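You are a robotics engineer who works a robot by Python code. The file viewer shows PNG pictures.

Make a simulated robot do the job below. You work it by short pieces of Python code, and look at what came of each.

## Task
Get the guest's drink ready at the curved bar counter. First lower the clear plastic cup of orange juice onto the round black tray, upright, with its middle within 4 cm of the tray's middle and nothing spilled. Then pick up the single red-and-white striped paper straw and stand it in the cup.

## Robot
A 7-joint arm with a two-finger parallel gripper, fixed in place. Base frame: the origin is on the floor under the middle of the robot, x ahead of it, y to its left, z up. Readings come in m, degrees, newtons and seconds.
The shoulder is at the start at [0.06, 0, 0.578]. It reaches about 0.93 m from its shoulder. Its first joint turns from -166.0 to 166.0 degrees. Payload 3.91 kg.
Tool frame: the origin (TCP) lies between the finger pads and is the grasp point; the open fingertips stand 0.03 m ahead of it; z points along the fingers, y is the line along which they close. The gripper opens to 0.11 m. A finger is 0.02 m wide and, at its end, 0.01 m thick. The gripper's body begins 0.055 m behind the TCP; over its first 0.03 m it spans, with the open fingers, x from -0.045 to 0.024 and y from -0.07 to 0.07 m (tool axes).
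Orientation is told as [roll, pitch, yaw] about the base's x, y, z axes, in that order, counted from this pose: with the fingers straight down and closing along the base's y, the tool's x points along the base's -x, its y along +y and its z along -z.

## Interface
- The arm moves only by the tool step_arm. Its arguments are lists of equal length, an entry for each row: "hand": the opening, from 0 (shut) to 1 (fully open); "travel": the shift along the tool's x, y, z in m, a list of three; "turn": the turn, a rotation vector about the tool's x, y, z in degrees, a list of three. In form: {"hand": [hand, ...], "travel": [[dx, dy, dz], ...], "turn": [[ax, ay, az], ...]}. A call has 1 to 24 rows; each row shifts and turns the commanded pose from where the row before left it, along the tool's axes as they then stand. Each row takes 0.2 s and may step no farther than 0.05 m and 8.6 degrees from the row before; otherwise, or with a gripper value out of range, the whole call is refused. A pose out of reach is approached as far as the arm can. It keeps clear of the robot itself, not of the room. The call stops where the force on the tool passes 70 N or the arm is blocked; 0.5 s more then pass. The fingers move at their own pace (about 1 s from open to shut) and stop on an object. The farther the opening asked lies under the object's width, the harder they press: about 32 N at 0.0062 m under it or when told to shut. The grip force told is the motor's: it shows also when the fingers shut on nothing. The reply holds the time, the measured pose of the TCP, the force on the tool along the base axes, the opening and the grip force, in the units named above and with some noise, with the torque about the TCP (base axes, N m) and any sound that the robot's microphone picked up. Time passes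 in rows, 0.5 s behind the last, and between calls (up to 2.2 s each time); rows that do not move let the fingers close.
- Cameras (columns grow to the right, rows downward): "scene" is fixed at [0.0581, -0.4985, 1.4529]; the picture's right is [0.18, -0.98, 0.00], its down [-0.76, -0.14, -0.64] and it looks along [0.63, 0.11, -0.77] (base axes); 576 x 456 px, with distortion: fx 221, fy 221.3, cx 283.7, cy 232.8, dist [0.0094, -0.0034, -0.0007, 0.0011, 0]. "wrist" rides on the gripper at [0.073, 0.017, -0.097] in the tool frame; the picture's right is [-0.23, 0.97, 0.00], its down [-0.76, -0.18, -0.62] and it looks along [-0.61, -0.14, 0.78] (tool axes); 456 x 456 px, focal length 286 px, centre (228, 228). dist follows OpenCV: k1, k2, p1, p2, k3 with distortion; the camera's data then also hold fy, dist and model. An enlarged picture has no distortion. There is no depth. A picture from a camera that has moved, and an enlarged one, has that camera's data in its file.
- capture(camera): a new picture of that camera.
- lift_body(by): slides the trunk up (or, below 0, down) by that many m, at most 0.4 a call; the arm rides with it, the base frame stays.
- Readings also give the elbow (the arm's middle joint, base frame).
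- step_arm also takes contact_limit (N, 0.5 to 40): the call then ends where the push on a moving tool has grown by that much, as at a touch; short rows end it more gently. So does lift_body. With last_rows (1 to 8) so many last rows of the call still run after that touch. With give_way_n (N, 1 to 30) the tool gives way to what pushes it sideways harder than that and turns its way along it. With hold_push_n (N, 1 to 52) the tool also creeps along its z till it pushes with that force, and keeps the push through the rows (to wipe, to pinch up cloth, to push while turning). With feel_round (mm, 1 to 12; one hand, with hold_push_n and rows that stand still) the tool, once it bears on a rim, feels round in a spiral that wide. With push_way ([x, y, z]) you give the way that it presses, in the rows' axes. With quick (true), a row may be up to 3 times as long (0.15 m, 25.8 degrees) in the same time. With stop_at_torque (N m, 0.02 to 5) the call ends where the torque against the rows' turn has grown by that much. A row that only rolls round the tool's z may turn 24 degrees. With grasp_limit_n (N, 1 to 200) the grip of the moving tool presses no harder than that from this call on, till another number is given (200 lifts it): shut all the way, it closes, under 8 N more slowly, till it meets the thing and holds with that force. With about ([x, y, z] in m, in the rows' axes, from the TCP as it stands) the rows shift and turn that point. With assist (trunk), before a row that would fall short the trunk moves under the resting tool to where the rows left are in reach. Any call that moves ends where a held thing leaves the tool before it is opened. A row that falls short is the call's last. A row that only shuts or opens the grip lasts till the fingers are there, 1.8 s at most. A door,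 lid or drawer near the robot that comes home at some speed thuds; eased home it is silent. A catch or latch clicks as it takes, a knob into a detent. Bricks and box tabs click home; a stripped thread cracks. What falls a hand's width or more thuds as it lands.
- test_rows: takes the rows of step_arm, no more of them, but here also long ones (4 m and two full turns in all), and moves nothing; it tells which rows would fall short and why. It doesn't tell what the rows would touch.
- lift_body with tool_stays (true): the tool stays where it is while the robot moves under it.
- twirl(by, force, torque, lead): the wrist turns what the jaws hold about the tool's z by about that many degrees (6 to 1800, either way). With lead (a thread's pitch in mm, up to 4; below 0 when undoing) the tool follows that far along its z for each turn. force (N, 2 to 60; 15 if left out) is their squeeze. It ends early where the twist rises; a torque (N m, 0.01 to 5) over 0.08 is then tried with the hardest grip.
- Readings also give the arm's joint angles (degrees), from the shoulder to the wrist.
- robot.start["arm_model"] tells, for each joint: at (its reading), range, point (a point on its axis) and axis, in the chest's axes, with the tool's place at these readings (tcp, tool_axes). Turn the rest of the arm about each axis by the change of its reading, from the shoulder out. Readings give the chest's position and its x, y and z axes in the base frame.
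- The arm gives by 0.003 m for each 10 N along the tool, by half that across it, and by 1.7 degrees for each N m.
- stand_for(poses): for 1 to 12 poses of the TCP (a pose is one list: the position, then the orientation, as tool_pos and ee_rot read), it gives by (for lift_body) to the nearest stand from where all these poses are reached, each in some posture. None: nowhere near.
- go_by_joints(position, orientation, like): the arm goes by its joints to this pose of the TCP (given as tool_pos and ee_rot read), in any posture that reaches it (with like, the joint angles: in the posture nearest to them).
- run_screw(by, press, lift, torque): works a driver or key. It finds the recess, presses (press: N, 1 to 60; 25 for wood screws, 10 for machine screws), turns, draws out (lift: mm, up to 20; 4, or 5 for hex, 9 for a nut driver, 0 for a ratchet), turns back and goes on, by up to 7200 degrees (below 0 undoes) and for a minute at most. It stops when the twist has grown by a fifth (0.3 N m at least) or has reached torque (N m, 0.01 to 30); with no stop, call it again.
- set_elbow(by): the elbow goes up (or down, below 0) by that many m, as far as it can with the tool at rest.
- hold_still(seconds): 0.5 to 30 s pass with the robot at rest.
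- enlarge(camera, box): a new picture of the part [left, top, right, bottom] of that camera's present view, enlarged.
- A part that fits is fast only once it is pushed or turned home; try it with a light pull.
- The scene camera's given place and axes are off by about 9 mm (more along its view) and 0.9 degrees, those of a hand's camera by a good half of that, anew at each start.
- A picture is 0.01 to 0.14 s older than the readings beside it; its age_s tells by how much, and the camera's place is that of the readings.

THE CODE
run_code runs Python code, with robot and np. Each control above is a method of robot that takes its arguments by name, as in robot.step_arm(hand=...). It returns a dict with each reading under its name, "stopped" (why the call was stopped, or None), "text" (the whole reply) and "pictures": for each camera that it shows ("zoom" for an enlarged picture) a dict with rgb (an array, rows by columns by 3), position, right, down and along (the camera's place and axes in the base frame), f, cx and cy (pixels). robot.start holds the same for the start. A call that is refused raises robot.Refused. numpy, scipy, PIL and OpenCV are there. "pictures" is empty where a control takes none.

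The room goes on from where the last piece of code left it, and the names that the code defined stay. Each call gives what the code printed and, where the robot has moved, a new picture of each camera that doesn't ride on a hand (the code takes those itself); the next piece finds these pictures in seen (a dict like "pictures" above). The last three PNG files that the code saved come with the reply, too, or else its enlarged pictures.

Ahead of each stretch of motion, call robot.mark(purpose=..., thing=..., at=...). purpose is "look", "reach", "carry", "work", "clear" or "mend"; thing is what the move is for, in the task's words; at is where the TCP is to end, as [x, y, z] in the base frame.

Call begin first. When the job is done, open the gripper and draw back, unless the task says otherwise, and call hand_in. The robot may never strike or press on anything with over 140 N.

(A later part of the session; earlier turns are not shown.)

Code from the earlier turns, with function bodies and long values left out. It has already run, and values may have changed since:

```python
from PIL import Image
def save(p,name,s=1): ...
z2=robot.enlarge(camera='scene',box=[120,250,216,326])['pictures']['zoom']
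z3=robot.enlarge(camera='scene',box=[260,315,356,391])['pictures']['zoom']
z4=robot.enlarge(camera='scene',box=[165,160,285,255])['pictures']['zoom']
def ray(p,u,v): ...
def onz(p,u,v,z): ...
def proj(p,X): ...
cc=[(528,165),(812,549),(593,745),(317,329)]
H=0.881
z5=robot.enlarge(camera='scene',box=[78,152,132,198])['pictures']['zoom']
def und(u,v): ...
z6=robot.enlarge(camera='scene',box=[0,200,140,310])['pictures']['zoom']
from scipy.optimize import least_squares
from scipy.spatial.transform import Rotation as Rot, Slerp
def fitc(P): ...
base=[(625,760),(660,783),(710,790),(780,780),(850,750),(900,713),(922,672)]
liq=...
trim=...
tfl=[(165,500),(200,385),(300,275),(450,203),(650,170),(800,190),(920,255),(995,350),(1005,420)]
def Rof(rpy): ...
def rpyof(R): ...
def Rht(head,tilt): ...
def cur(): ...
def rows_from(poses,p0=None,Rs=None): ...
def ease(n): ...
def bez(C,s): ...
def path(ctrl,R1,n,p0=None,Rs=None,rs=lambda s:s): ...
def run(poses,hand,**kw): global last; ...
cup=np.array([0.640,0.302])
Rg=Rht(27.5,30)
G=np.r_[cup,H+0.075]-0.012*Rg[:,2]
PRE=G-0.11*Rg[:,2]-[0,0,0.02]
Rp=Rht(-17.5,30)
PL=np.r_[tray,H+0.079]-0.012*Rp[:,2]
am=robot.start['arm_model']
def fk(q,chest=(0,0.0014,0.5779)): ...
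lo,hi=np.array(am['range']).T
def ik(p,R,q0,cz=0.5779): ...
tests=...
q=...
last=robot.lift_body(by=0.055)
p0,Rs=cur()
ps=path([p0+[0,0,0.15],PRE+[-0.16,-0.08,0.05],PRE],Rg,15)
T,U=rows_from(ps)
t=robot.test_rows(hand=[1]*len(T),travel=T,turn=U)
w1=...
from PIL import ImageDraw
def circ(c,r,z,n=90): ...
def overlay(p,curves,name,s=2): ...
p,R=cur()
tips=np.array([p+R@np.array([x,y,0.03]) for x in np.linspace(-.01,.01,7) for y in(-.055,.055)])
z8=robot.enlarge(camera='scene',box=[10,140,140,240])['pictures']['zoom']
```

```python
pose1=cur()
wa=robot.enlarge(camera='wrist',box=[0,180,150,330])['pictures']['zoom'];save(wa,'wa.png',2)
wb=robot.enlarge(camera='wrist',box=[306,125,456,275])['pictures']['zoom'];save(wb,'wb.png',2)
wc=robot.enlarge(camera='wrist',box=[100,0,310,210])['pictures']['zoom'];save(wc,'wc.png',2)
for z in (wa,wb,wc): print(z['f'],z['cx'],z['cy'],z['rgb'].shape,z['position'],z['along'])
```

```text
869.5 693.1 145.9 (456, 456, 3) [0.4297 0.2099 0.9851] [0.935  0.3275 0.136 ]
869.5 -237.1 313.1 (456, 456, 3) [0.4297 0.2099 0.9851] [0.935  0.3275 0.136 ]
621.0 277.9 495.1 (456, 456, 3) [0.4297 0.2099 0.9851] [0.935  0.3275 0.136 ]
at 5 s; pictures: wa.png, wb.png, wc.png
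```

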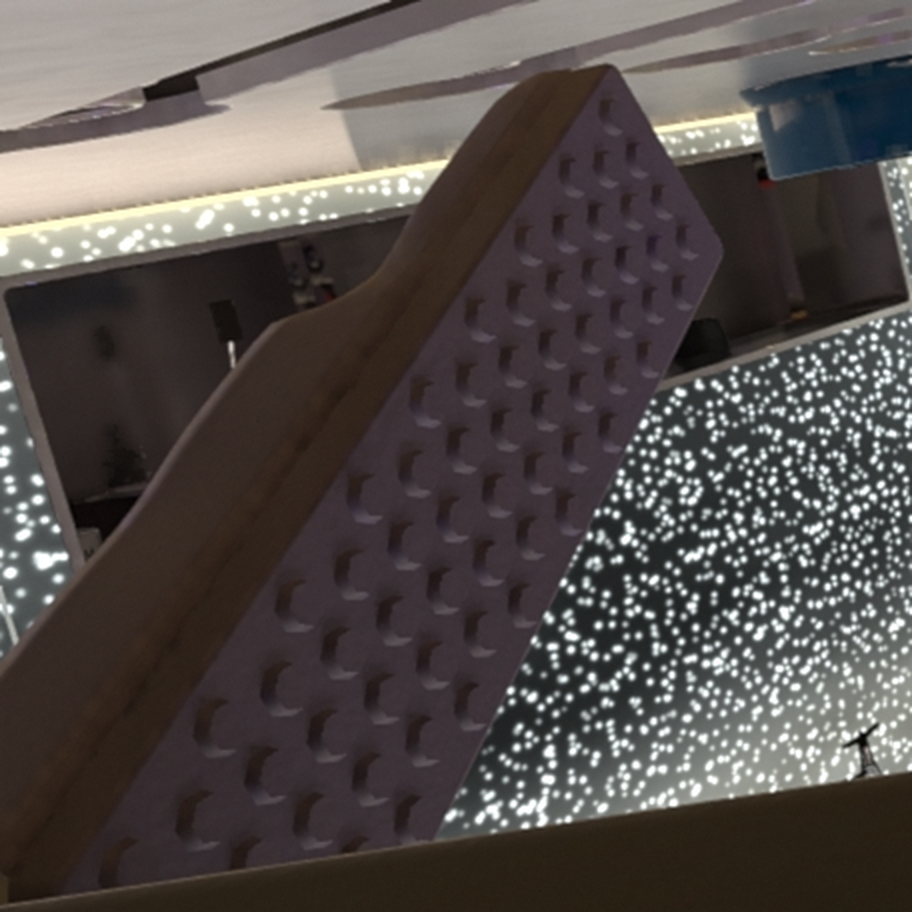

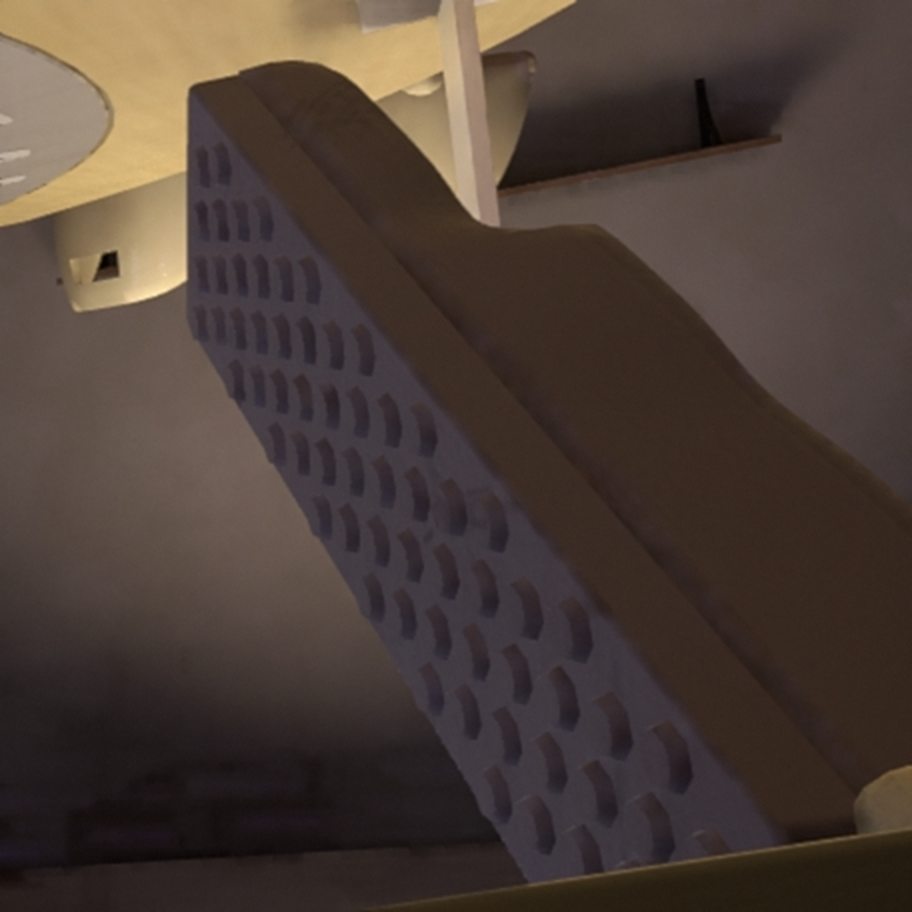

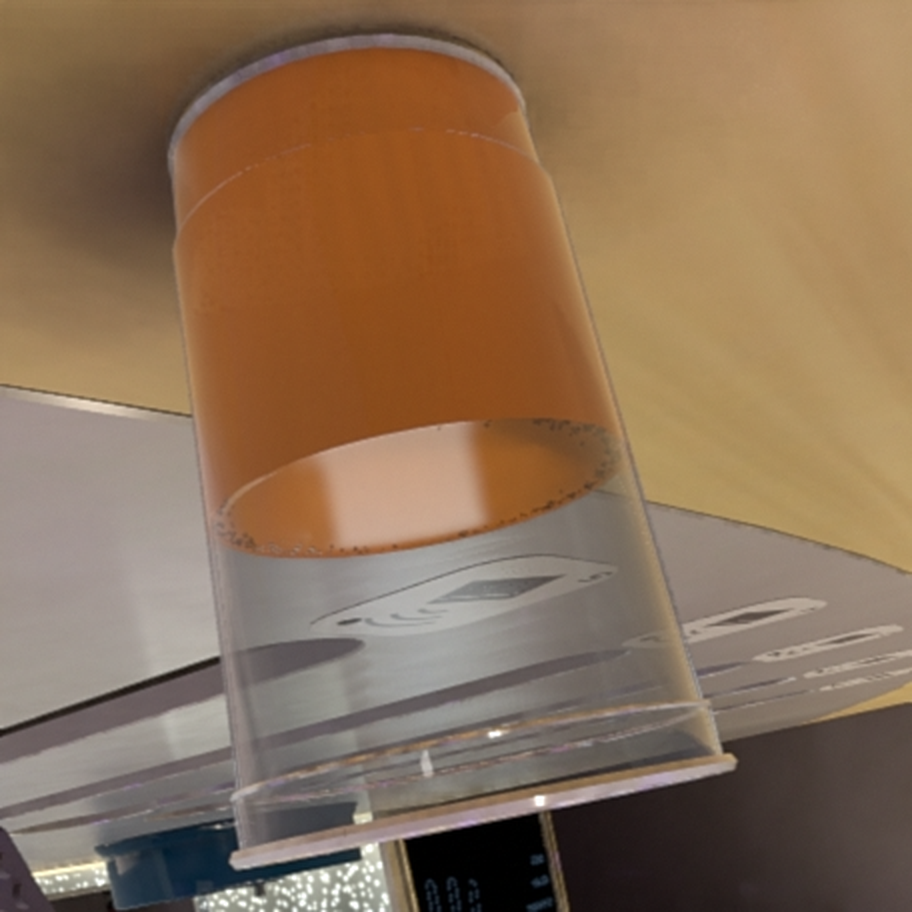

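```python
wd=robot.enlarge(camera='wrist',box=[0,80,110,190])['pictures']['zoom'];save(wd,'wd.png',2)
z9=robot.enlarge(camera='scene',box=[115,120,195,183])['pictures']['zoom'];save(z9,'z9.png',2)
z10=robot.enlarge(camera='scene',box=[80,160,125,195])['pictures']['zoom'];save(z10,'z10.png',2)
```

```text
at 5 s; pictures: wd.png, z9.png, z10.png
```

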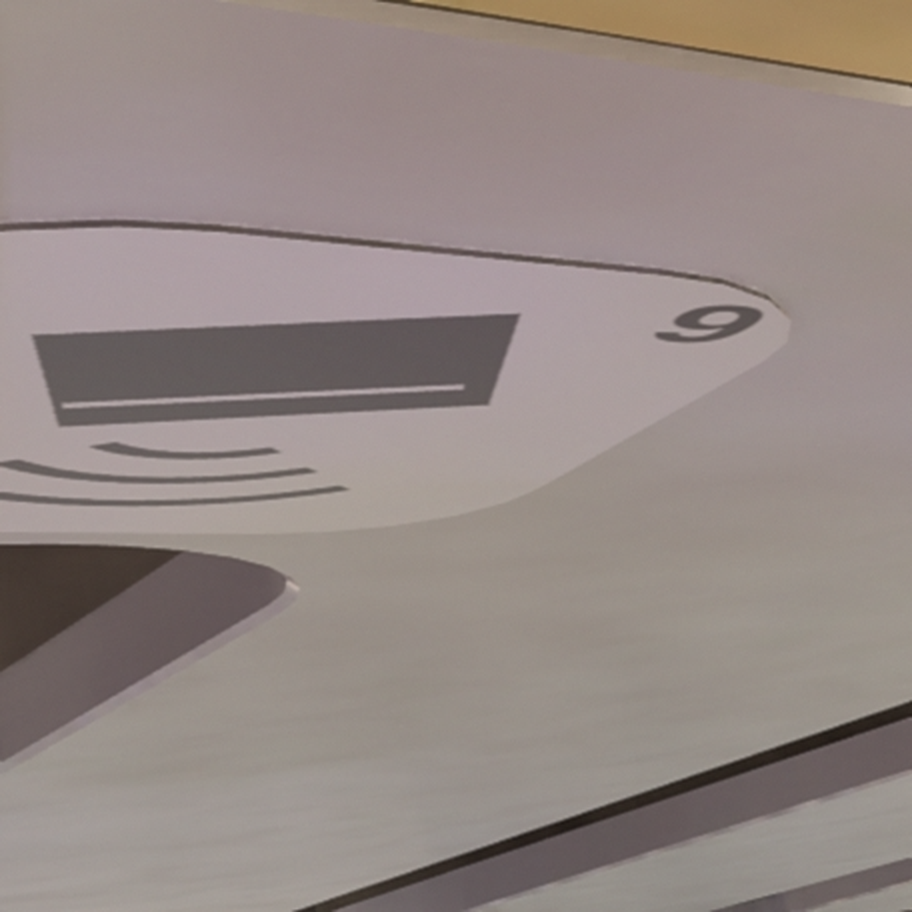

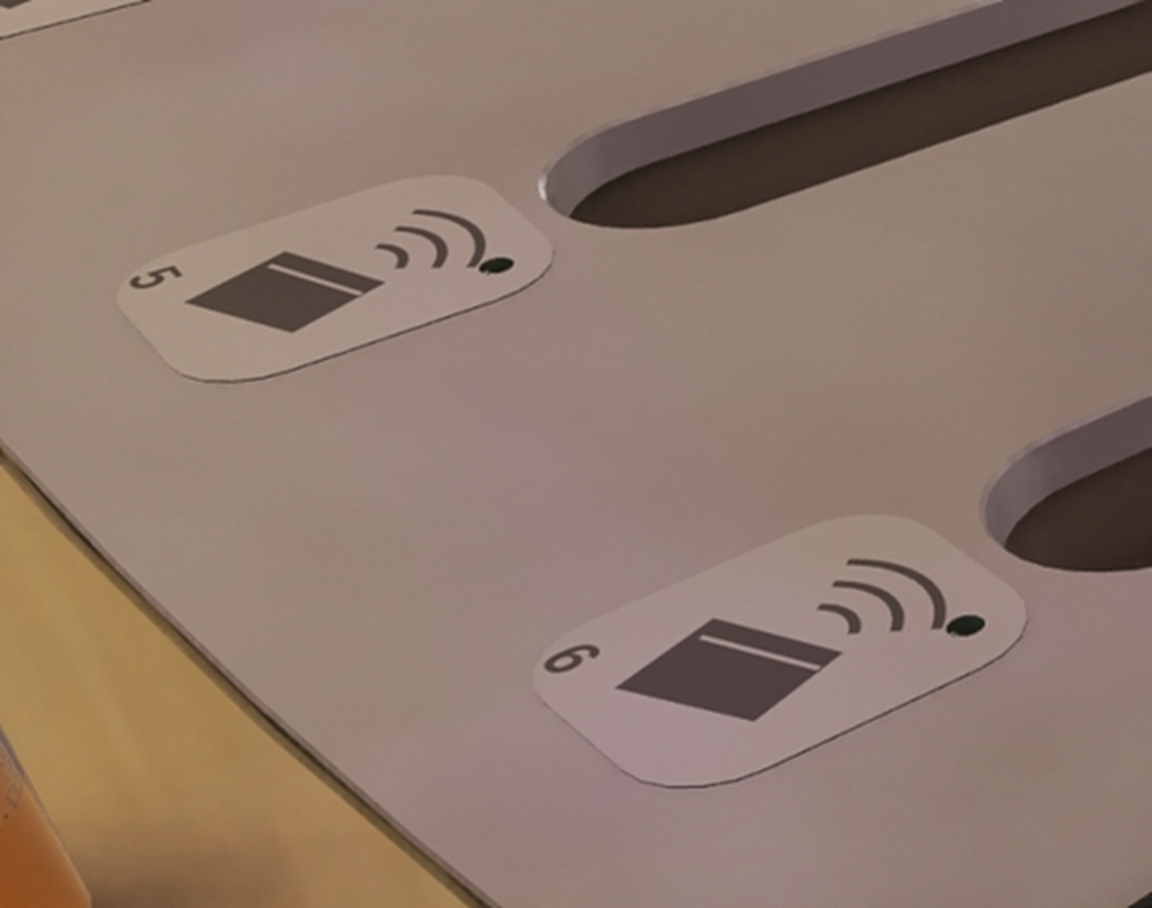

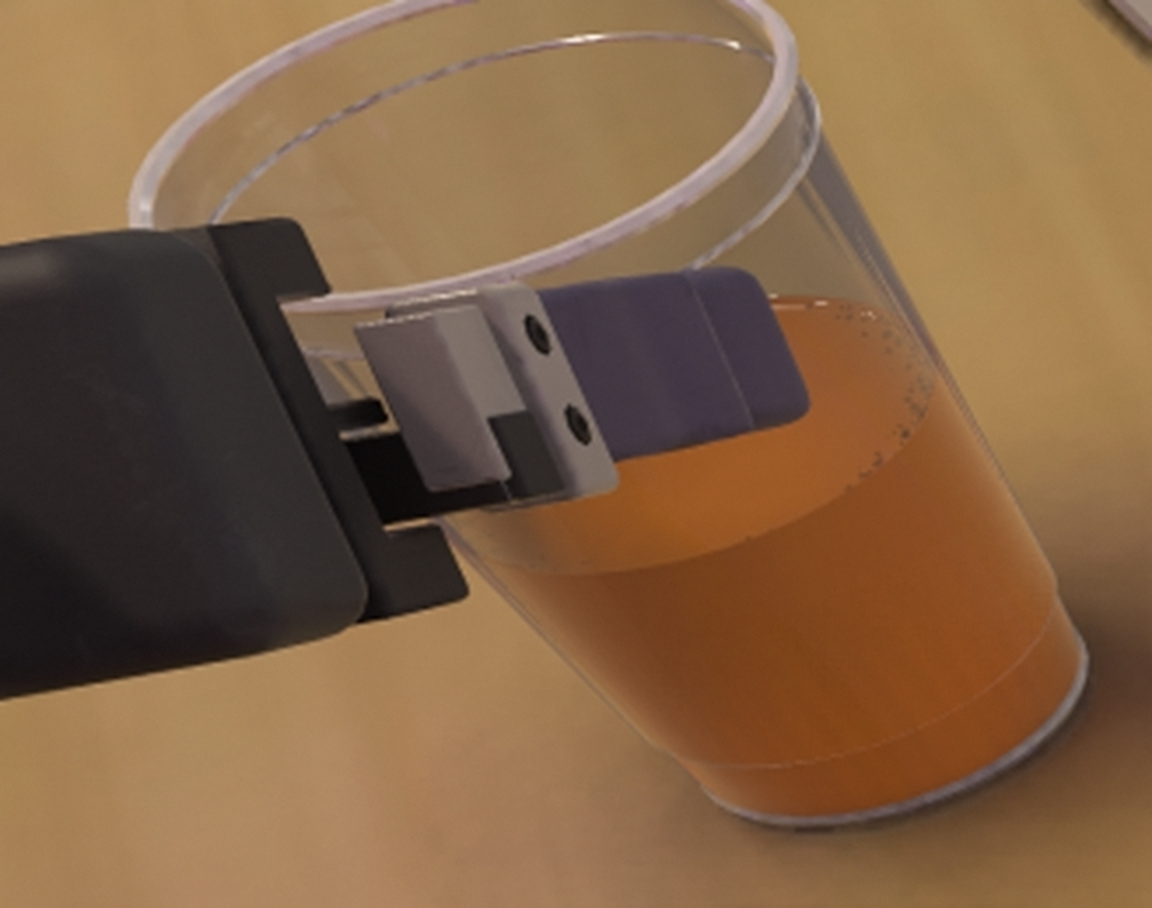

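```python
pose0=(np.array(robot.start['tool_pos']),Rof(robot.start['ee_rot']))
def corr(p,c):
    # c: shift (camera axes) and rotation (camera axes, deg)
    M=np.c_[p['right'],p['down'],p['along']]
    M2=M@Rot.from_rotvec(c[3:6],degrees=True).as_matrix()
    q=dict(p);q['position']=np.array(p['position'])+M@c[:3];q['right'],q['down'],q['along']=M2.T
    return q
def pr(p,X,uv): return (proj(p,X)[0]-np.array(uv)/2)/p['f']
def dline(p,A,B,uv):
    a,b=proj(p,[A,B]);d=(b-a)/np.linalg.norm(b-a);e=np.array(uv)/2-a;return (d[0]*e[1]-d[1]*e[0])/p['f']
def dcurve(p,C,uvs):
    Q=proj(p,C);out=[]
    A=Q[:-1];D=Q[1:]-A
    for uv in uvs:
        e=np.array(uv)/2-A;t=np.clip((e*D).sum(1)/(D*D).sum(1),0,1);r=e-t[:,None]*D;n=np.linalg.norm(r,axis=1);i=n.argmin()
        out.append(n[i]*np.sign(D[i,0]*e[i,1]-D[i,1]*e[i,0])/p['f'])
    return np.array(out)
wbase=[(169,158),(200,98),(270,56),(380,33),(460,46),(510,78),(526,108)]
wliq=[(218,522),(260,480),(350,442),(450,422),(530,418),(600,430),(622,452),(580,492),(500,524),(400,549),(320,558),(250,551)]
rimc=[(192,320),(207,278),(264,224),(352,176),(452,144),(550,133),(628,144),(678,174),(689,205),(672,247),(616,298),(528,345),(428,376),(330,387),(252,378),(207,353)]
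pl_w=[(wd,(33,335)),(wd,(521,314)),(wd,(490,404)),(wd,(59,426)),(wc,(474,581)),(wc,(566,575)),(wc,(514,597)),(wc,(429,603))]
pl_s=[(754,721),(616,687),(714,618),(843,653),(292,333),(185,302),(285,251),(384,283)]
def res(x,det=False):
    cw,cs=x[:6],x[6:12];Hh,cx_,cy_,rb,rr,hr,rl,hl,tz,fw,hp=x[12:23];PLs=x[23:39].reshape(8,2);c=(cx_,cy_)
    r={}
    r['prior']=np.r_[cw[:3]/[.003,.003,.005],cw[3:]/.35,cs[:3]/[.005,.005,.009],cs[3:]/.6,(tz-.03)/.003,(fw-.01)/.001,(hp-.001)/.001]
    p,R=pose1;Tt=lambda a,b,c_:p+R@np.array([a,b,c_])
    A=corr(wa,cw);B=corr(wb,cw);C=corr(wc,cw)
    r['fing']=np.r_[pr(A,Tt(fw,-.055,tz),(613,62)),pr(A,Tt(-fw,-.055,tz),(726,250)),pr(B,Tt(fw,.055,tz),(189,84)),pr(B,Tt(-fw,.055,tz),(188,328)),
      dline(A,Tt(fw,-.055,tz),Tt(fw,-.055,0),(58,893)),dline(A,Tt(-fw,-.055,tz),Tt(-fw,-.055,0),(437,838)),dline(B,Tt(fw,.055,tz),Tt(fw,.055,0),(785,842)),dline(B,Tt(-fw,.055,tz),Tt(-fw,.055,0),(528,882))]/.004
    Q=proj(C,circ(c,rr+.0015,Hh+hr,360))
    r['wcup']=np.r_[dcurve(C,circ(c,rb,Hh),wbase),dcurve(C,circ(c,rl,Hh+hl),wliq),(Q[:,0].min()-115)/C['f'],(Q[:,0].max()-368.5)/C['f'],dline(C,*circ(c,rr,Hh+hr,360)[[200,210]],(484,812))]/.003
    Z=corr(z5,cs)
    r['scup']=np.r_[dcurve(Z,circ(c,rb,Hh),base),dcurve(Z,circ(c,rl,Hh+hl),liq),dcurve(Z,circ(c,rr,Hh+hr),rimc)]/.001
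    Z=corr(z9,cs)
    r['plate']=np.concatenate([np.r_[pr(corr(a,cw),[*P,Hh+hp],uv)/.002,pr(Z,[*P,Hh+hp],s)/.001] for P,(a,uv),s in zip(PLs,pl_w,pl_s)])
    Z=corr(z3,cs);P=[onz(Z,u/2,v/2,Hh+.0008) for u,v in cc]
    r['card']=(np.array([np.linalg.norm(P[i]-P[(i+1)%4]) for i in range(4)])-[.0856,.054,.0856,.054])/.0004
    Z=corr(z10,cs);Z6=corr(z6,cs);p_,R_=pose0
    r['stip']=np.r_[pr(Z,Tt(0,-.061,tz),(782,339)),pr(Z6,p_+R_@[0,-.062,tz],(929,682)),pr(Z6,p_+R_@[fw,.055,tz],(636,660))]/.002
    return r if det else np.concatenate(list(r.values()))
x0=np.r_[np.zeros(12),H,*cup,.028,.042,.104,.034,.053,.03,.01,.001,np.concatenate([onz(z9,u/2,v/2,H)[:2] for u,v in pl_s])]
sol=least_squares(res,x0,x_scale='jac');x=sol.x
sd=np.sqrt(np.diag(np.linalg.inv(sol.jac.T@sol.jac)))
print('wrist',x[:6],'scene',x[6:12]);print(x[12:23]);print(sd[:23])
for k,v in res(x,True).items(): print(k,v.round(1))
```

```text
wrist [ 0.0053 -0.0007  0.0122  0.0527  0.0165  0.1224] scene [-0.0037 -0.0028 -0.0009 -0.6245  0.6629  0.3318]
[ 0.8816  0.6359  0.282   0.0272  0.0401  0.103   0.0326  0.0518  0.0288
  0.0097 -0.0005]
[0.0004 0.0009 0.0011 0.1114 0.1731 0.1117 0.003  0.0035 0.0022 0.1643
 0.1498 0.1613 0.0011 0.0018 0.0009 0.0004 0.0003 0.0006 0.0003 0.0004
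 0.0014 0.0002 0.0006]
prior [ 1.8 -0.2  2.4  0.2  0.   0.3 -0.7 -0.6 -0.1 -1.   1.1  0.6 -0.4 -0.3
 -1.5]
fing [ 0.5 -0.4  0.4  0.  -0.2 -0.  -0.1 -0.4 -0.4  0.2 -0.5 -0.3]
wcup [ 0.3 -0.1 -0.5 -0.1 -0.5 -0.5  0.2 -0.9 -0.3  0.6  0.5  0.2 -0.5 -0.5
 -0.7 -0.7  0.1  0.6  0.3  0.7  0.5  0.3]
scup [ 0.6  0.2  0.2  0.3 -0.   0.2  0.1  1.  -0.1  0.1  0.6  0.5  0.2  0.1
 -0.2  0.   0.2  0.4  0.1  0.4  0.1 -0.1  0.   0.2  0.1 -0.4 -0.4 -0.
 -0.  -0.2 -0.1 -0.  -0.1  0.1  0.2]
plate [ 0.1  0.1  0.2  0.3  0.   0.1  0.   0.2 -0.   0.3 -0.1  0.1  0.1  0.1
  0.1  0.2 -0.2 -0.2 -0.2 -0.2 -0.  -0.2 -0.  -0.1 -0.5  0.4 -0.5 -0.2
 -0.7  0.2 -0.7 -0.3]
card [-0.5 -0.3 -0.2 -0.9]
stip [-2.2  1.1 -1.5  0.1  0.3 -0.4]
at 5 s; pictures: none, as the robot has not moved
```

```python
cw,cs=x[:6].copy(),x[6:12].copy();H=x[12];cup=x[13:15].copy()
Z=corr(z4,cs)
for h in (0.015,0.02,0.025): print('tray',h,fitc([onz(Z,u/2,v/2,H+h) for u,v in trim]))
print(fitc([onz(Z,u/2,v/2,H+.004) for u,v in tfl]))
Z=corr(z2,cs);sa=onz(Z,168/2,644/2,H+.003);sb=onz(Z,1016/2,193/2,H+.003);print(sa,sb,np.linalg.norm(sa-sb))
Rg=Rht(26,30);G=np.r_[cup,H+0.074]-0.010*Rg[:,2]
robot.mark(purpose='reach',thing='cup of orange juice',at=G.tolist())
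ps=path([G-0.05*Rg[:,2]-[0,0,.005],G],Rg,9)
run(ps,1)
w2=robot.capture(camera='wrist')['pictures']['wrist']
overlay(corr(w2,cw),[circ(cup,.0272,H),circ(cup,.0401,H+.103),circ(cup,.0326,H+.0518)],'o2.png')
zz=robot.enlarge(camera='scene',box=[50,140,150,220])['pictures']['zoom'];save(zz,'zz.png',2)
print(G)
```

```text
tray 0.015 (array([ 0.6235, -0.1866,  0.1769]), np.float64(0.0016231145835482463))
tray 0.02 (array([ 0.6184, -0.1894,  0.1753]), np.float64(0.0016085896684448209))
tray 0.025 (array([ 0.6134, -0.1921,  0.1737]), np.float64(0.0015940647540465258))
(array([ 0.6168, -0.1888,  0.1592]), np.float64(0.0016894137734377868))
[ 0.2144 -0.0719  0.8846] [ 0.3539 -0.2108  0.8846] 0.19692433638592702
t: 7.4
tool_pos: [0.6285, 0.2779, 0.9611]
ee_rot: [0.2, -60.2, 25.8]
ft_force: [-0.8, 0.2, -1.1]
ft_torque: [-0.01, 0.04, 0.02]
gripper_width: 0.1098
grip_force: 0.0
joint angles: [-20.3, 11.6, 7.1, 72.5, -3.0, 35.6, 2.0]
elbow: [0.1636, 0.0409, 0.9943]
joints allow a turn about the tool's z of: [180.0, -200.0]
trunk travel left (down, up): [-0.188, 0.002]
chest position: [0.0022, 0.0013, 0.6328]
chest axes: [[1.0, 0.0, -0.0018], [0.0, 1.0, -0.0021], [0.0018, 0.0021, 1.0]]
[0.6281 0.2782 0.9606]
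at 7 s; pictures: scene, o2.png, zz.png
```

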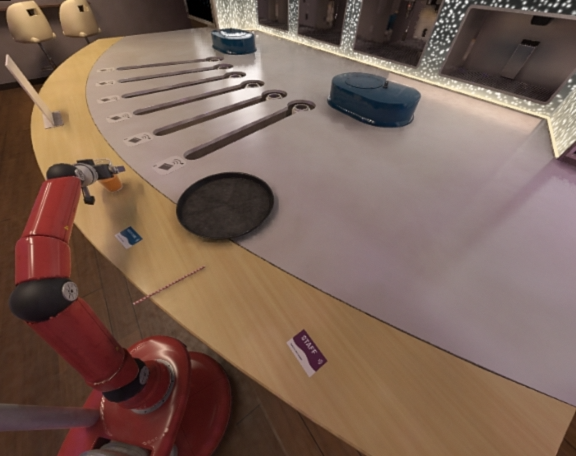

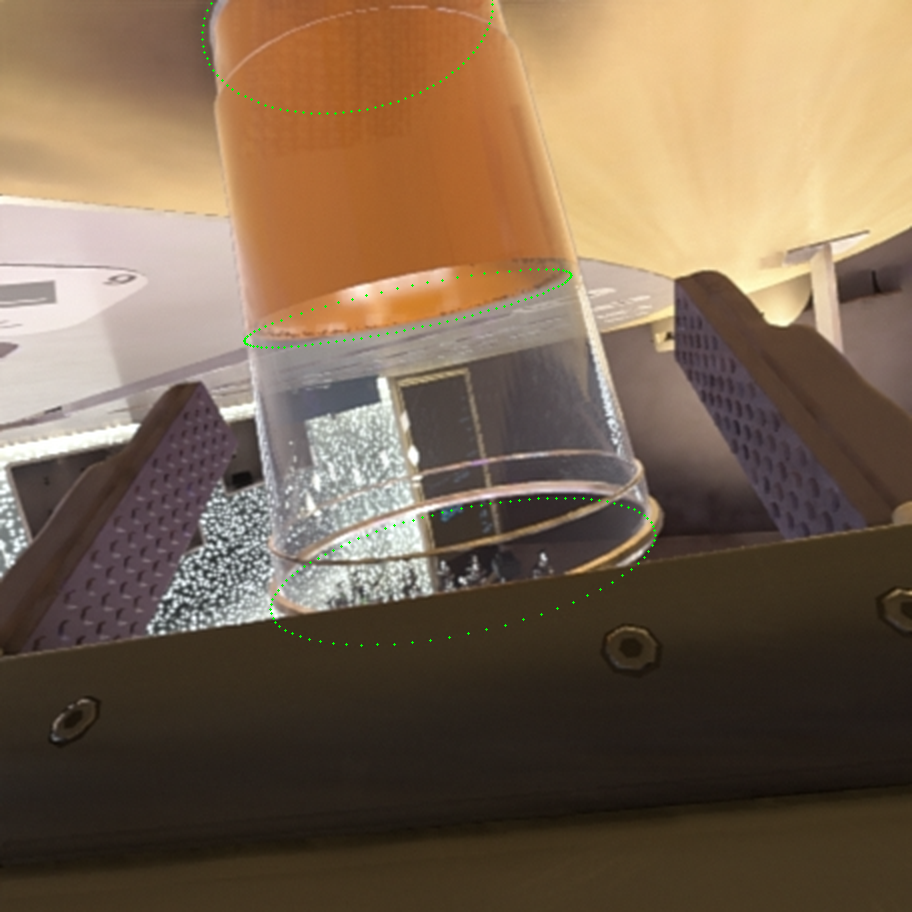

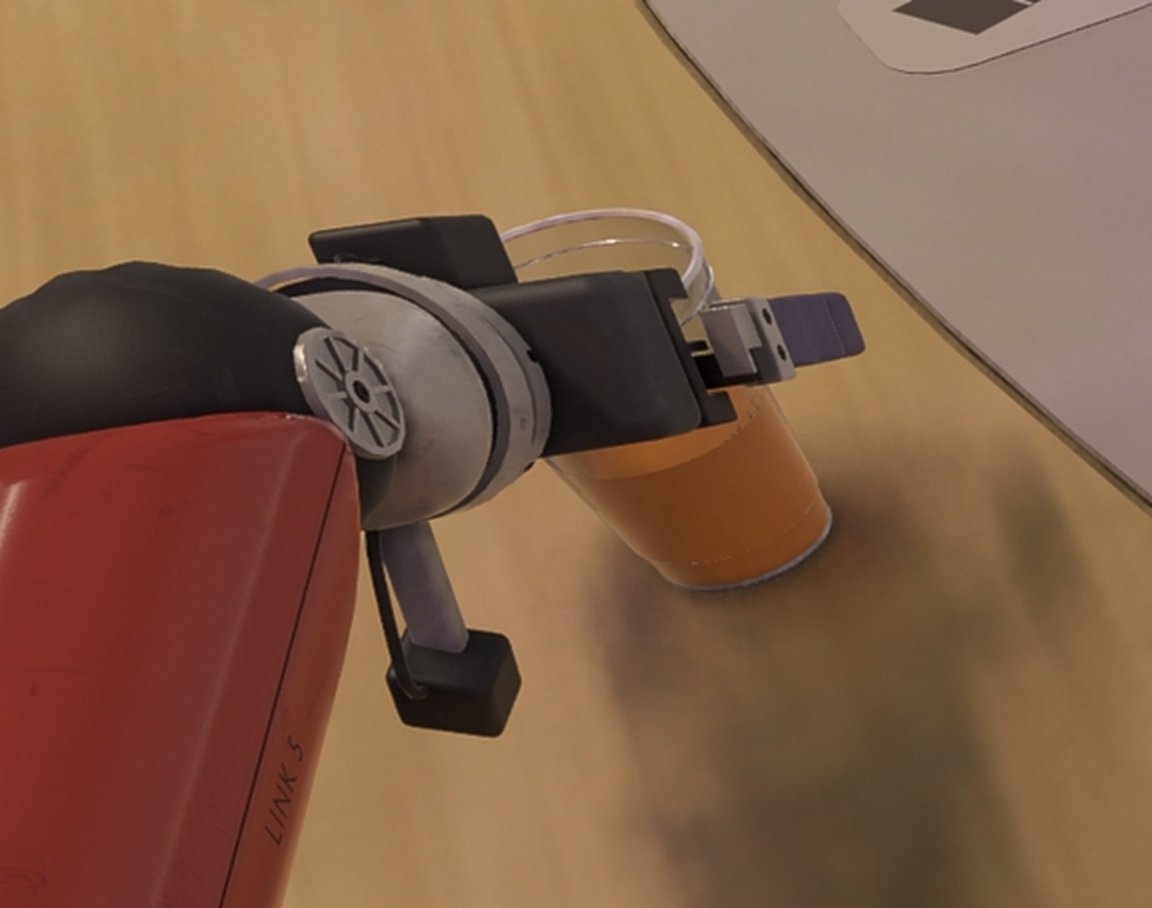

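```python
last=robot.step_arm(hand=[0],travel=[[0,0,0]],turn=[[0,0,0]],grasp_limit_n=6);print(last['text'])
w3=robot.capture(camera='wrist')['pictures']['wrist']
overlay(corr(w3,cw),[circ(cup,.0272,H),circ(cup,.0401,H+.103),circ(cup,.0326,H+.0518)],'o3.png')
```

```text
t: 10.2
tool_pos: [0.6287, 0.2776, 0.9612]
ee_rot: [0.3, -59.9, 25.6]
ft_force: [-0.8, 0.5, 0.8]
mean force: [-0.01, -0.06, 0.15]
ft_torque: [-0.01, 0.02, -0.02]
gripper_width: 0.0737
grip_force: 4.6
joint angles: [-20.2, 11.8, 7.1, 72.2, -2.8, 36.1, 1.8]
elbow: [0.1651, 0.0426, 0.992]
joints allow a turn about the tool's z of: [180.0, -200.0]
trunk travel left (down, up): [-0.188, 0.002]
chest position: [0.0022, 0.0014, 0.6328]
chest axes: [[1.0, 0.0, -0.0017], [0.0, 1.0, -0.0022], [0.0017, 0.0022, 1.0]]
at 10 s; pictures: scene, o3.png
```

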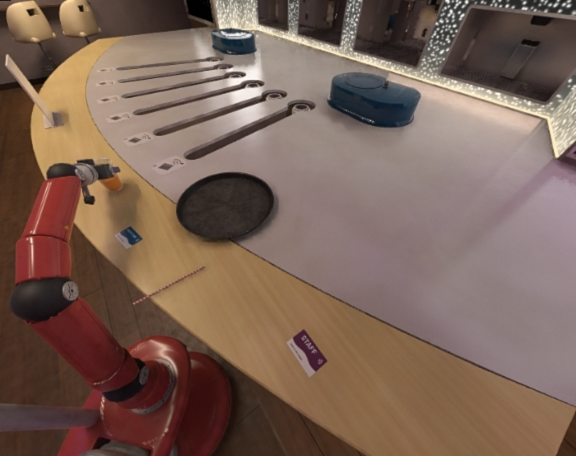

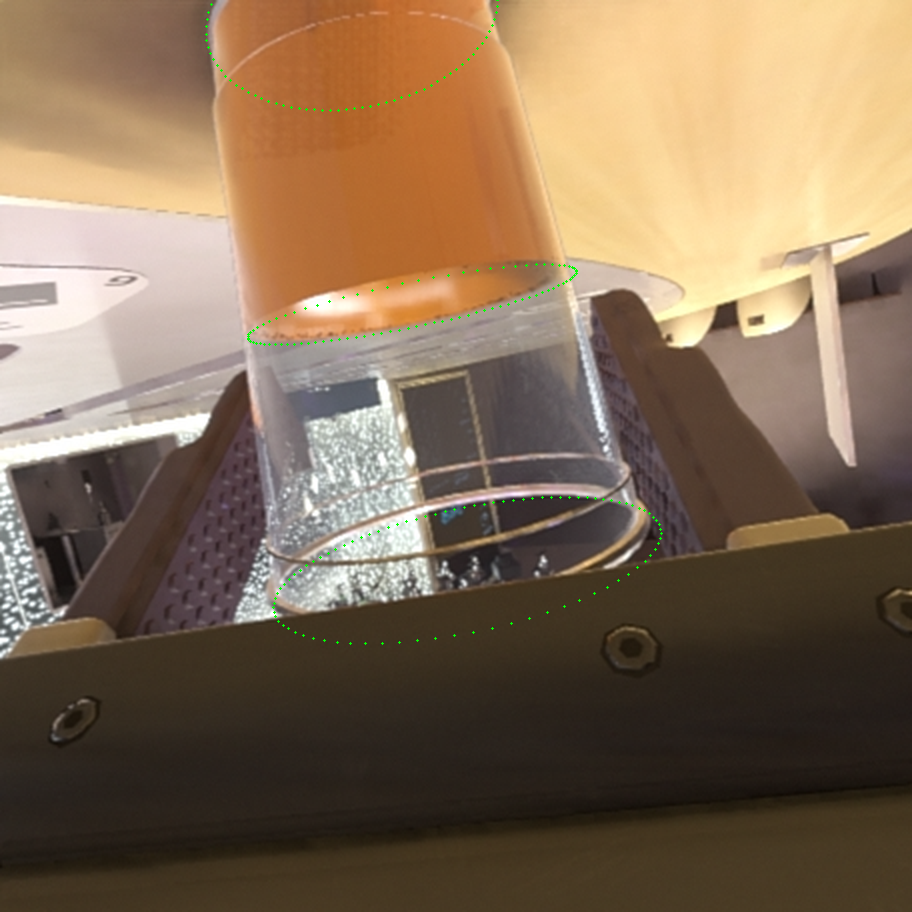

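```python
tray=np.array([0.617,-0.189])
pg,Rgm=cur()
off=Rgm.T@(np.r_[cup,H]-pg);print(off)   # cup base middle in tool frame
Rp=Rot.from_euler('z',-44.5,degrees=True).as_matrix()@Rgm
PL=np.r_[tray,H+0.004]-Rp@off
robot.mark(purpose='carry',thing='cup of orange juice',at=PL.tolist())
run(path([pg+[0,0,0.035],pg+[0,-0.008,0.05]],Rgm,6),0)
w4=robot.capture(camera='wrist')['pictures']['wrist'];save(w4,'w4.png',2)
zz=robot.enlarge(camera='scene',box=[50,130,150,210])['pictures']['zoom'];save(zz,'zz.png',2)
```

```text
[0.0646 0.0006 0.0472]
t: 12.0
tool_pos: [0.6283, 0.2705, 1.0107]
ee_rot: [0.3, -59.8, 25.7]
ft_force: [-0.1, 0.3, -1.3]
ft_torque: [0.02, 0.0, 0.01]
gripper_width: 0.0732
grip_force: 4.2
joint angles: [-19.8, 13.9, 7.4, 60.8, -2.2, 45.4, 0.7]
elbow: [0.1774, 0.0511, 0.9864]
joints allow a turn about the tool's z of: [180.0, -180.0]
trunk travel left (down, up): [-0.188, 0.002]
chest position: [0.0005, 0.0013, 0.6324]
chest axes: [[1.0, 0.0, -0.002], [0.0, 1.0, -0.0022], [0.002, 0.0022, 1.0]]
at 12 s; pictures: scene, w4.png, zz.png
```

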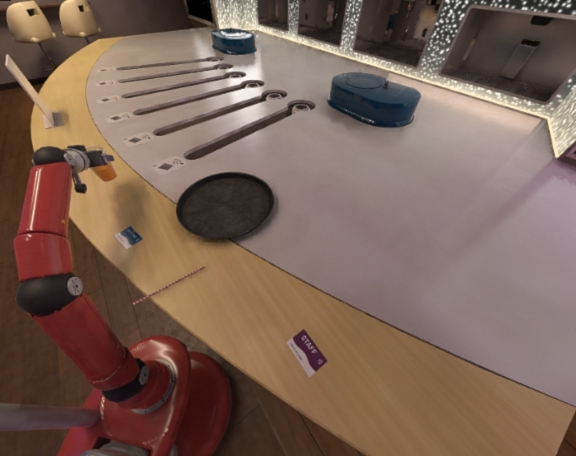

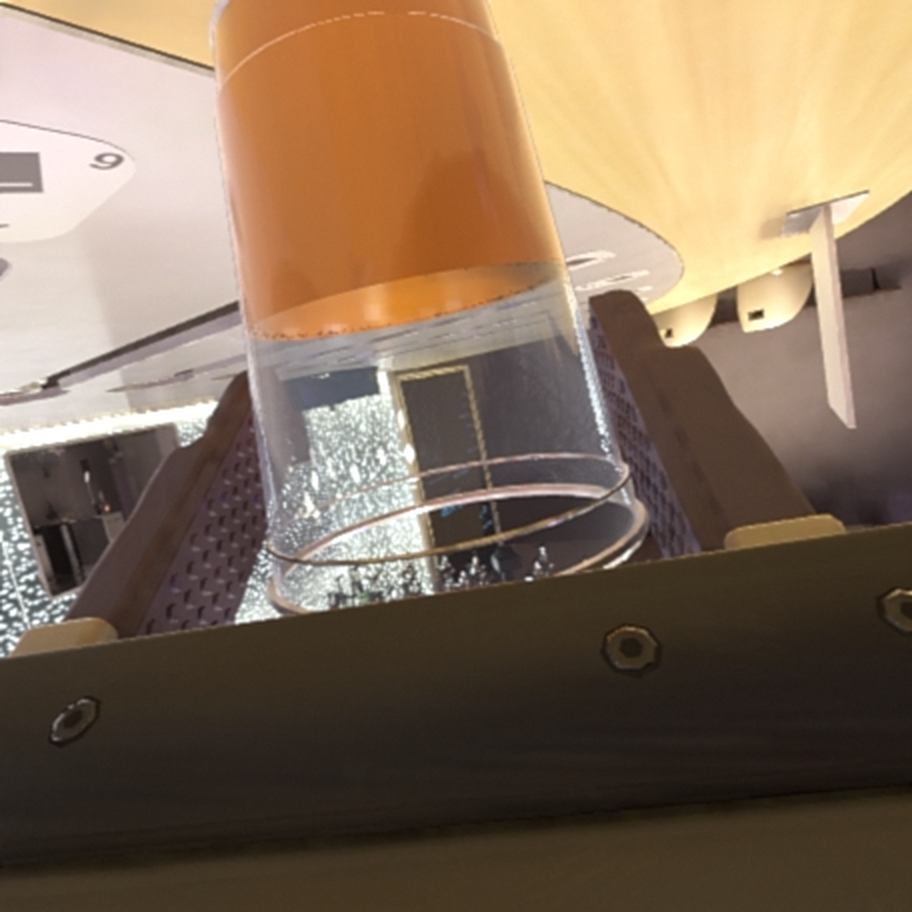

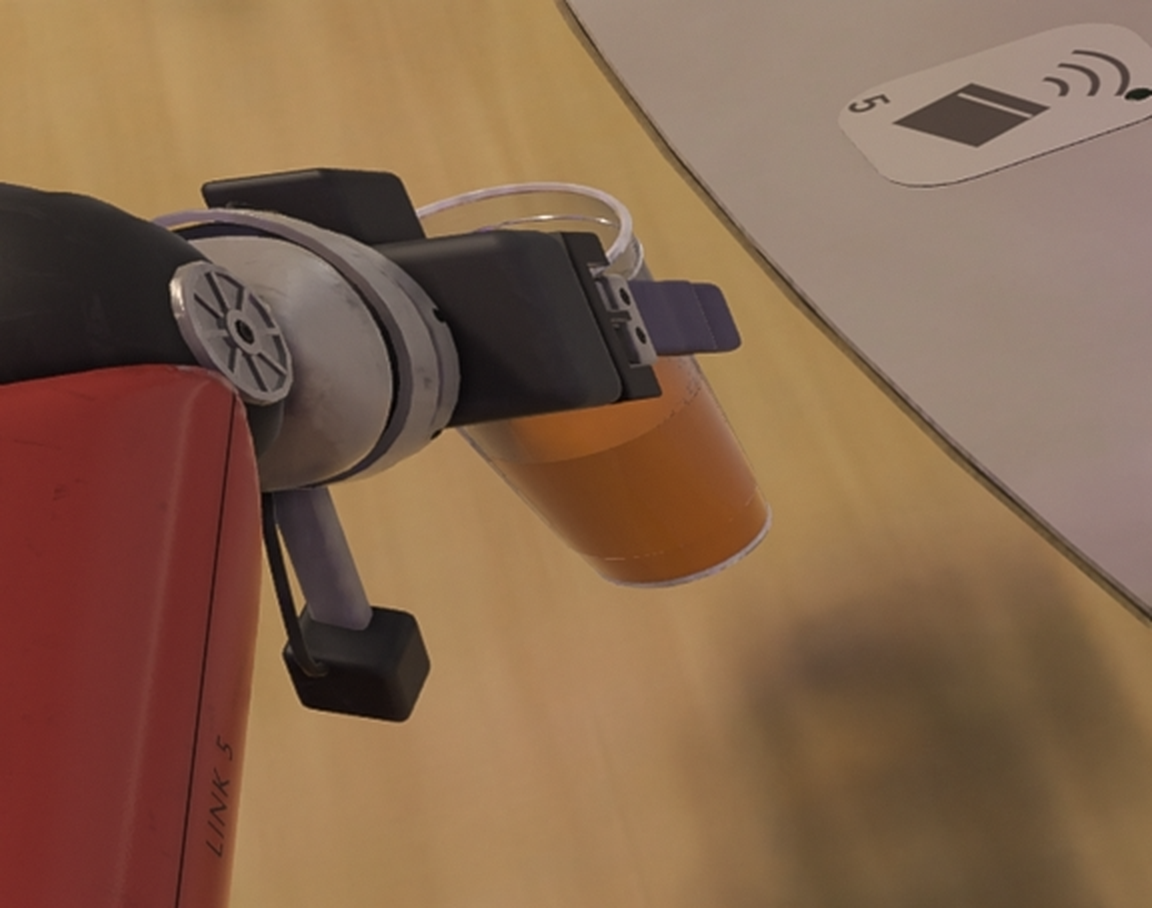

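```python
p0,Rs=cur()
ps=path([p0+[0.0,-0.2,0.008],np.r_[PL[0]+0.005,PL[1]+0.06,p0[2]+.008],np.r_[PL[:2],p0[2]],PL+[0,0,0.010]],Rp,20)
for p,R in ps[8:]:
    b=p+R@off;print(round(np.linalg.norm(b[:2]-tray),3),round(b[2]-H,3),end=' | ')
T,U=rows_from(ps)
t=robot.test_rows(hand=[0]*len(T),travel=T,turn=U);print(t['text'],np.linalg.norm(T,axis=1).max(),np.linalg.norm(U,axis=1).max())
if np.linalg.norm(T,axis=1).max()>0.049:
    ps=path([p0+[0.0,-0.2,0.008],np.r_[PL[0]+0.005,PL[1]+0.06,p0[2]+.008],np.r_[PL[:2],p0[2]],PL+[0,0,0.010]],Rp,23)
if 'every row' in t['text']:
    run(ps,0)
    w5=robot.capture(camera='wrist')['pictures']['wrist'];save(w5,'w5.png',2)
    zz=robot.enlarge(camera='scene',box=[165,160,285,255])['pictures']['zoom']
    p,R=cur();b=p+R@off
    overlay(corr(zz,cs),[circ(b,.0272,b[2]),circ(tray,.175,H+.021)],'zz.png')
```

```text
0.161 0.054 | 0.119 0.052 | 0.084 0.05 | 0.055 0.046 | 0.034 0.042 | 0.019 0.037 | 0.01 0.031 | 0.004 0.026 | 0.001 0.021 | 0.0 0.017 | 0.0 0.015 | 0.0 0.014 | every row is in reach 0.04794679525118763 3.4884968918255717
t: 16.9
tool_pos: [0.6075, -0.1874, 0.9741]
ee_rot: [0.5, -59.7, -19.0]
ft_force: [0.7, 0.5, -1.8]
ft_torque: [-0.01, 0.06, 0.01]
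gripper_width: 0.0732
grip_force: 4.2
joint angles: [7.8, 3.6, -12.2, 80.4, 3.2, 36.4, -2.4]
elbow: [0.1196, -0.016, 1.0038]
joints allow a turn about the tool's z of: [170.0, -170.0]
trunk travel left (down, up): [-0.188, 0.002]
chest position: [0.0011, 0.0003, 0.6316]
chest axes: [[1.0, 0.0, -0.0016], [0.0, 1.0, -0.0004], [0.0016, 0.0004, 1.0]]
at 17 s; pictures: scene, w5.png, zz.png
```

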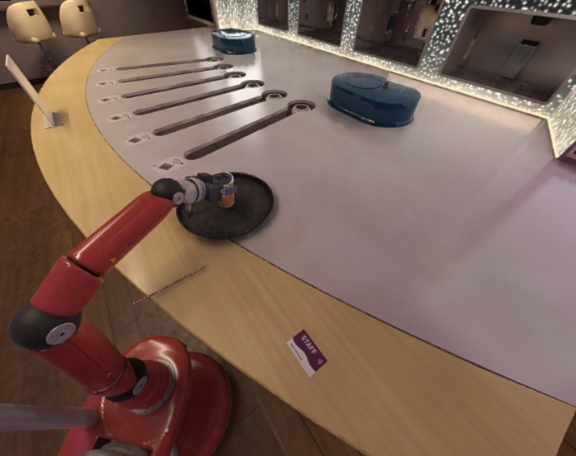

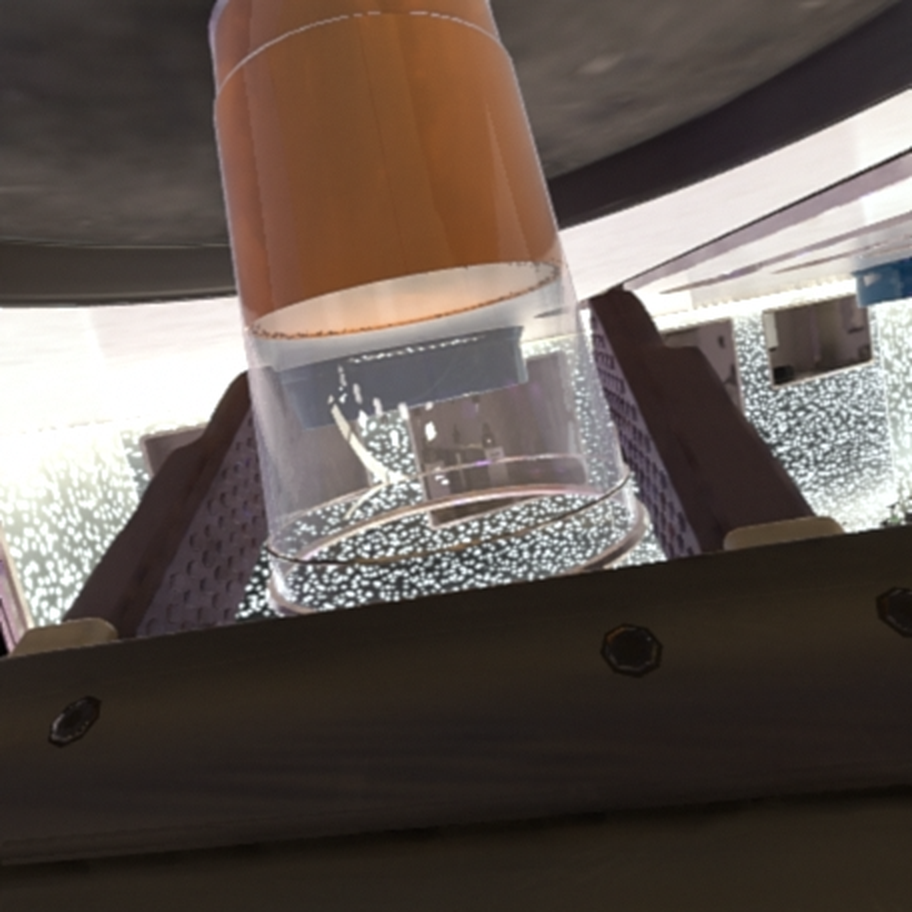

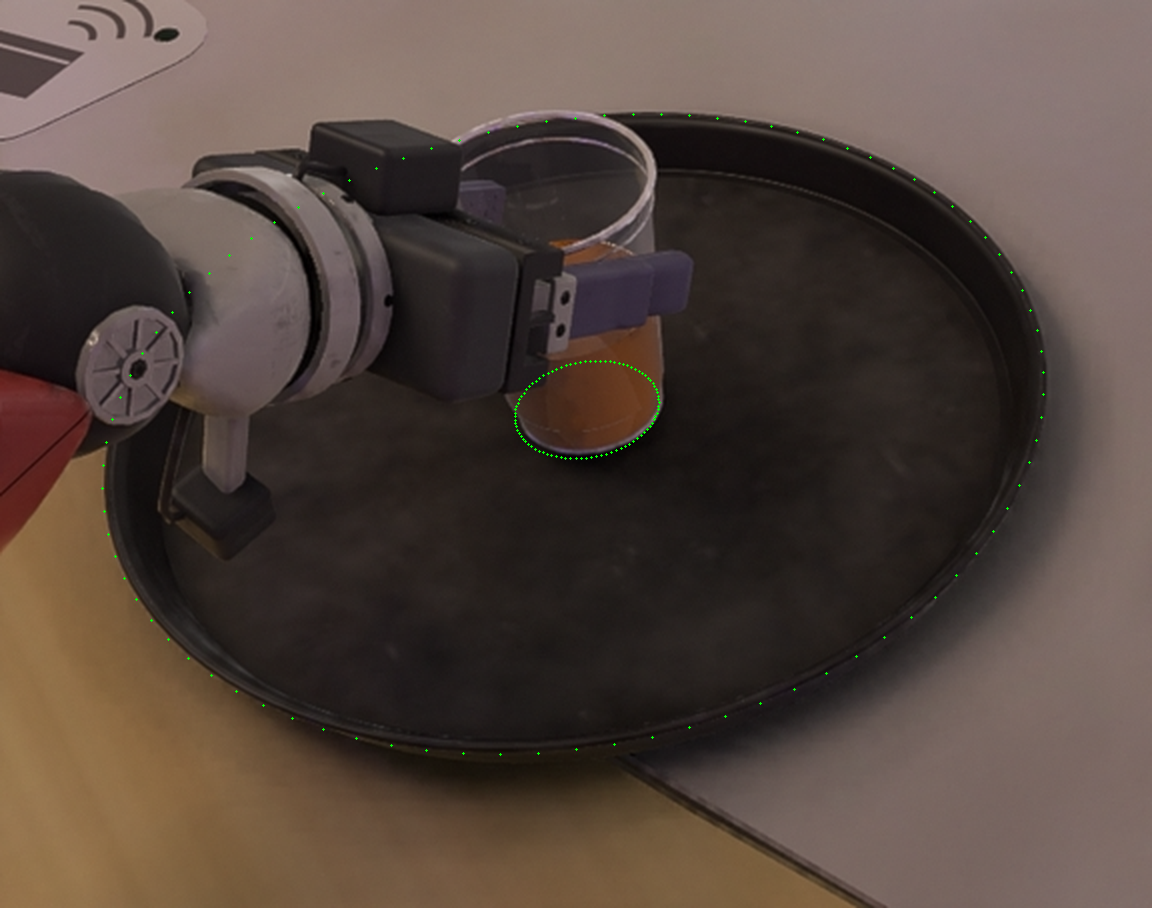

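```python
p0,Rs=cur()
ps=[(p0+[0,0,-0.0013*i],Rs) for i in range(1,11)]
run(ps,0,contact_limit=2.0)
w6=robot.capture(camera='wrist')['pictures']['wrist'];save(w6,'w6.png',2)
```

```text
t: 19.3
tool_pos: [0.6084, -0.1864, 0.9656]
ee_rot: [0.4, -59.7, -19.0]
ft_force: [-0.4, 0.2, -0.2]
ft_torque: [-0.01, 0.0, 0.02]
gripper_width: 0.0732
grip_force: 3.9
joint angles: [7.7, 3.3, -12.2, 82.2, 3.0, 34.8, -2.2]
elbow: [0.1187, -0.0149, 1.0033]
joints allow a turn about the tool's z of: [170.0, -170.0]
trunk travel left (down, up): [-0.187, 0.003]
chest position: [0.0011, 0.0003, 0.6316]
chest axes: [[1.0, 0.0, -0.0016], [0.0, 1.0, -0.0005], [0.0016, 0.0005, 1.0]]
stopped in row 9: the force on the tool changed by as much as was asked; the commanded pose now lies on the row's line, as far along as the tool got
at 19 s; pictures: scene, w6.png
```

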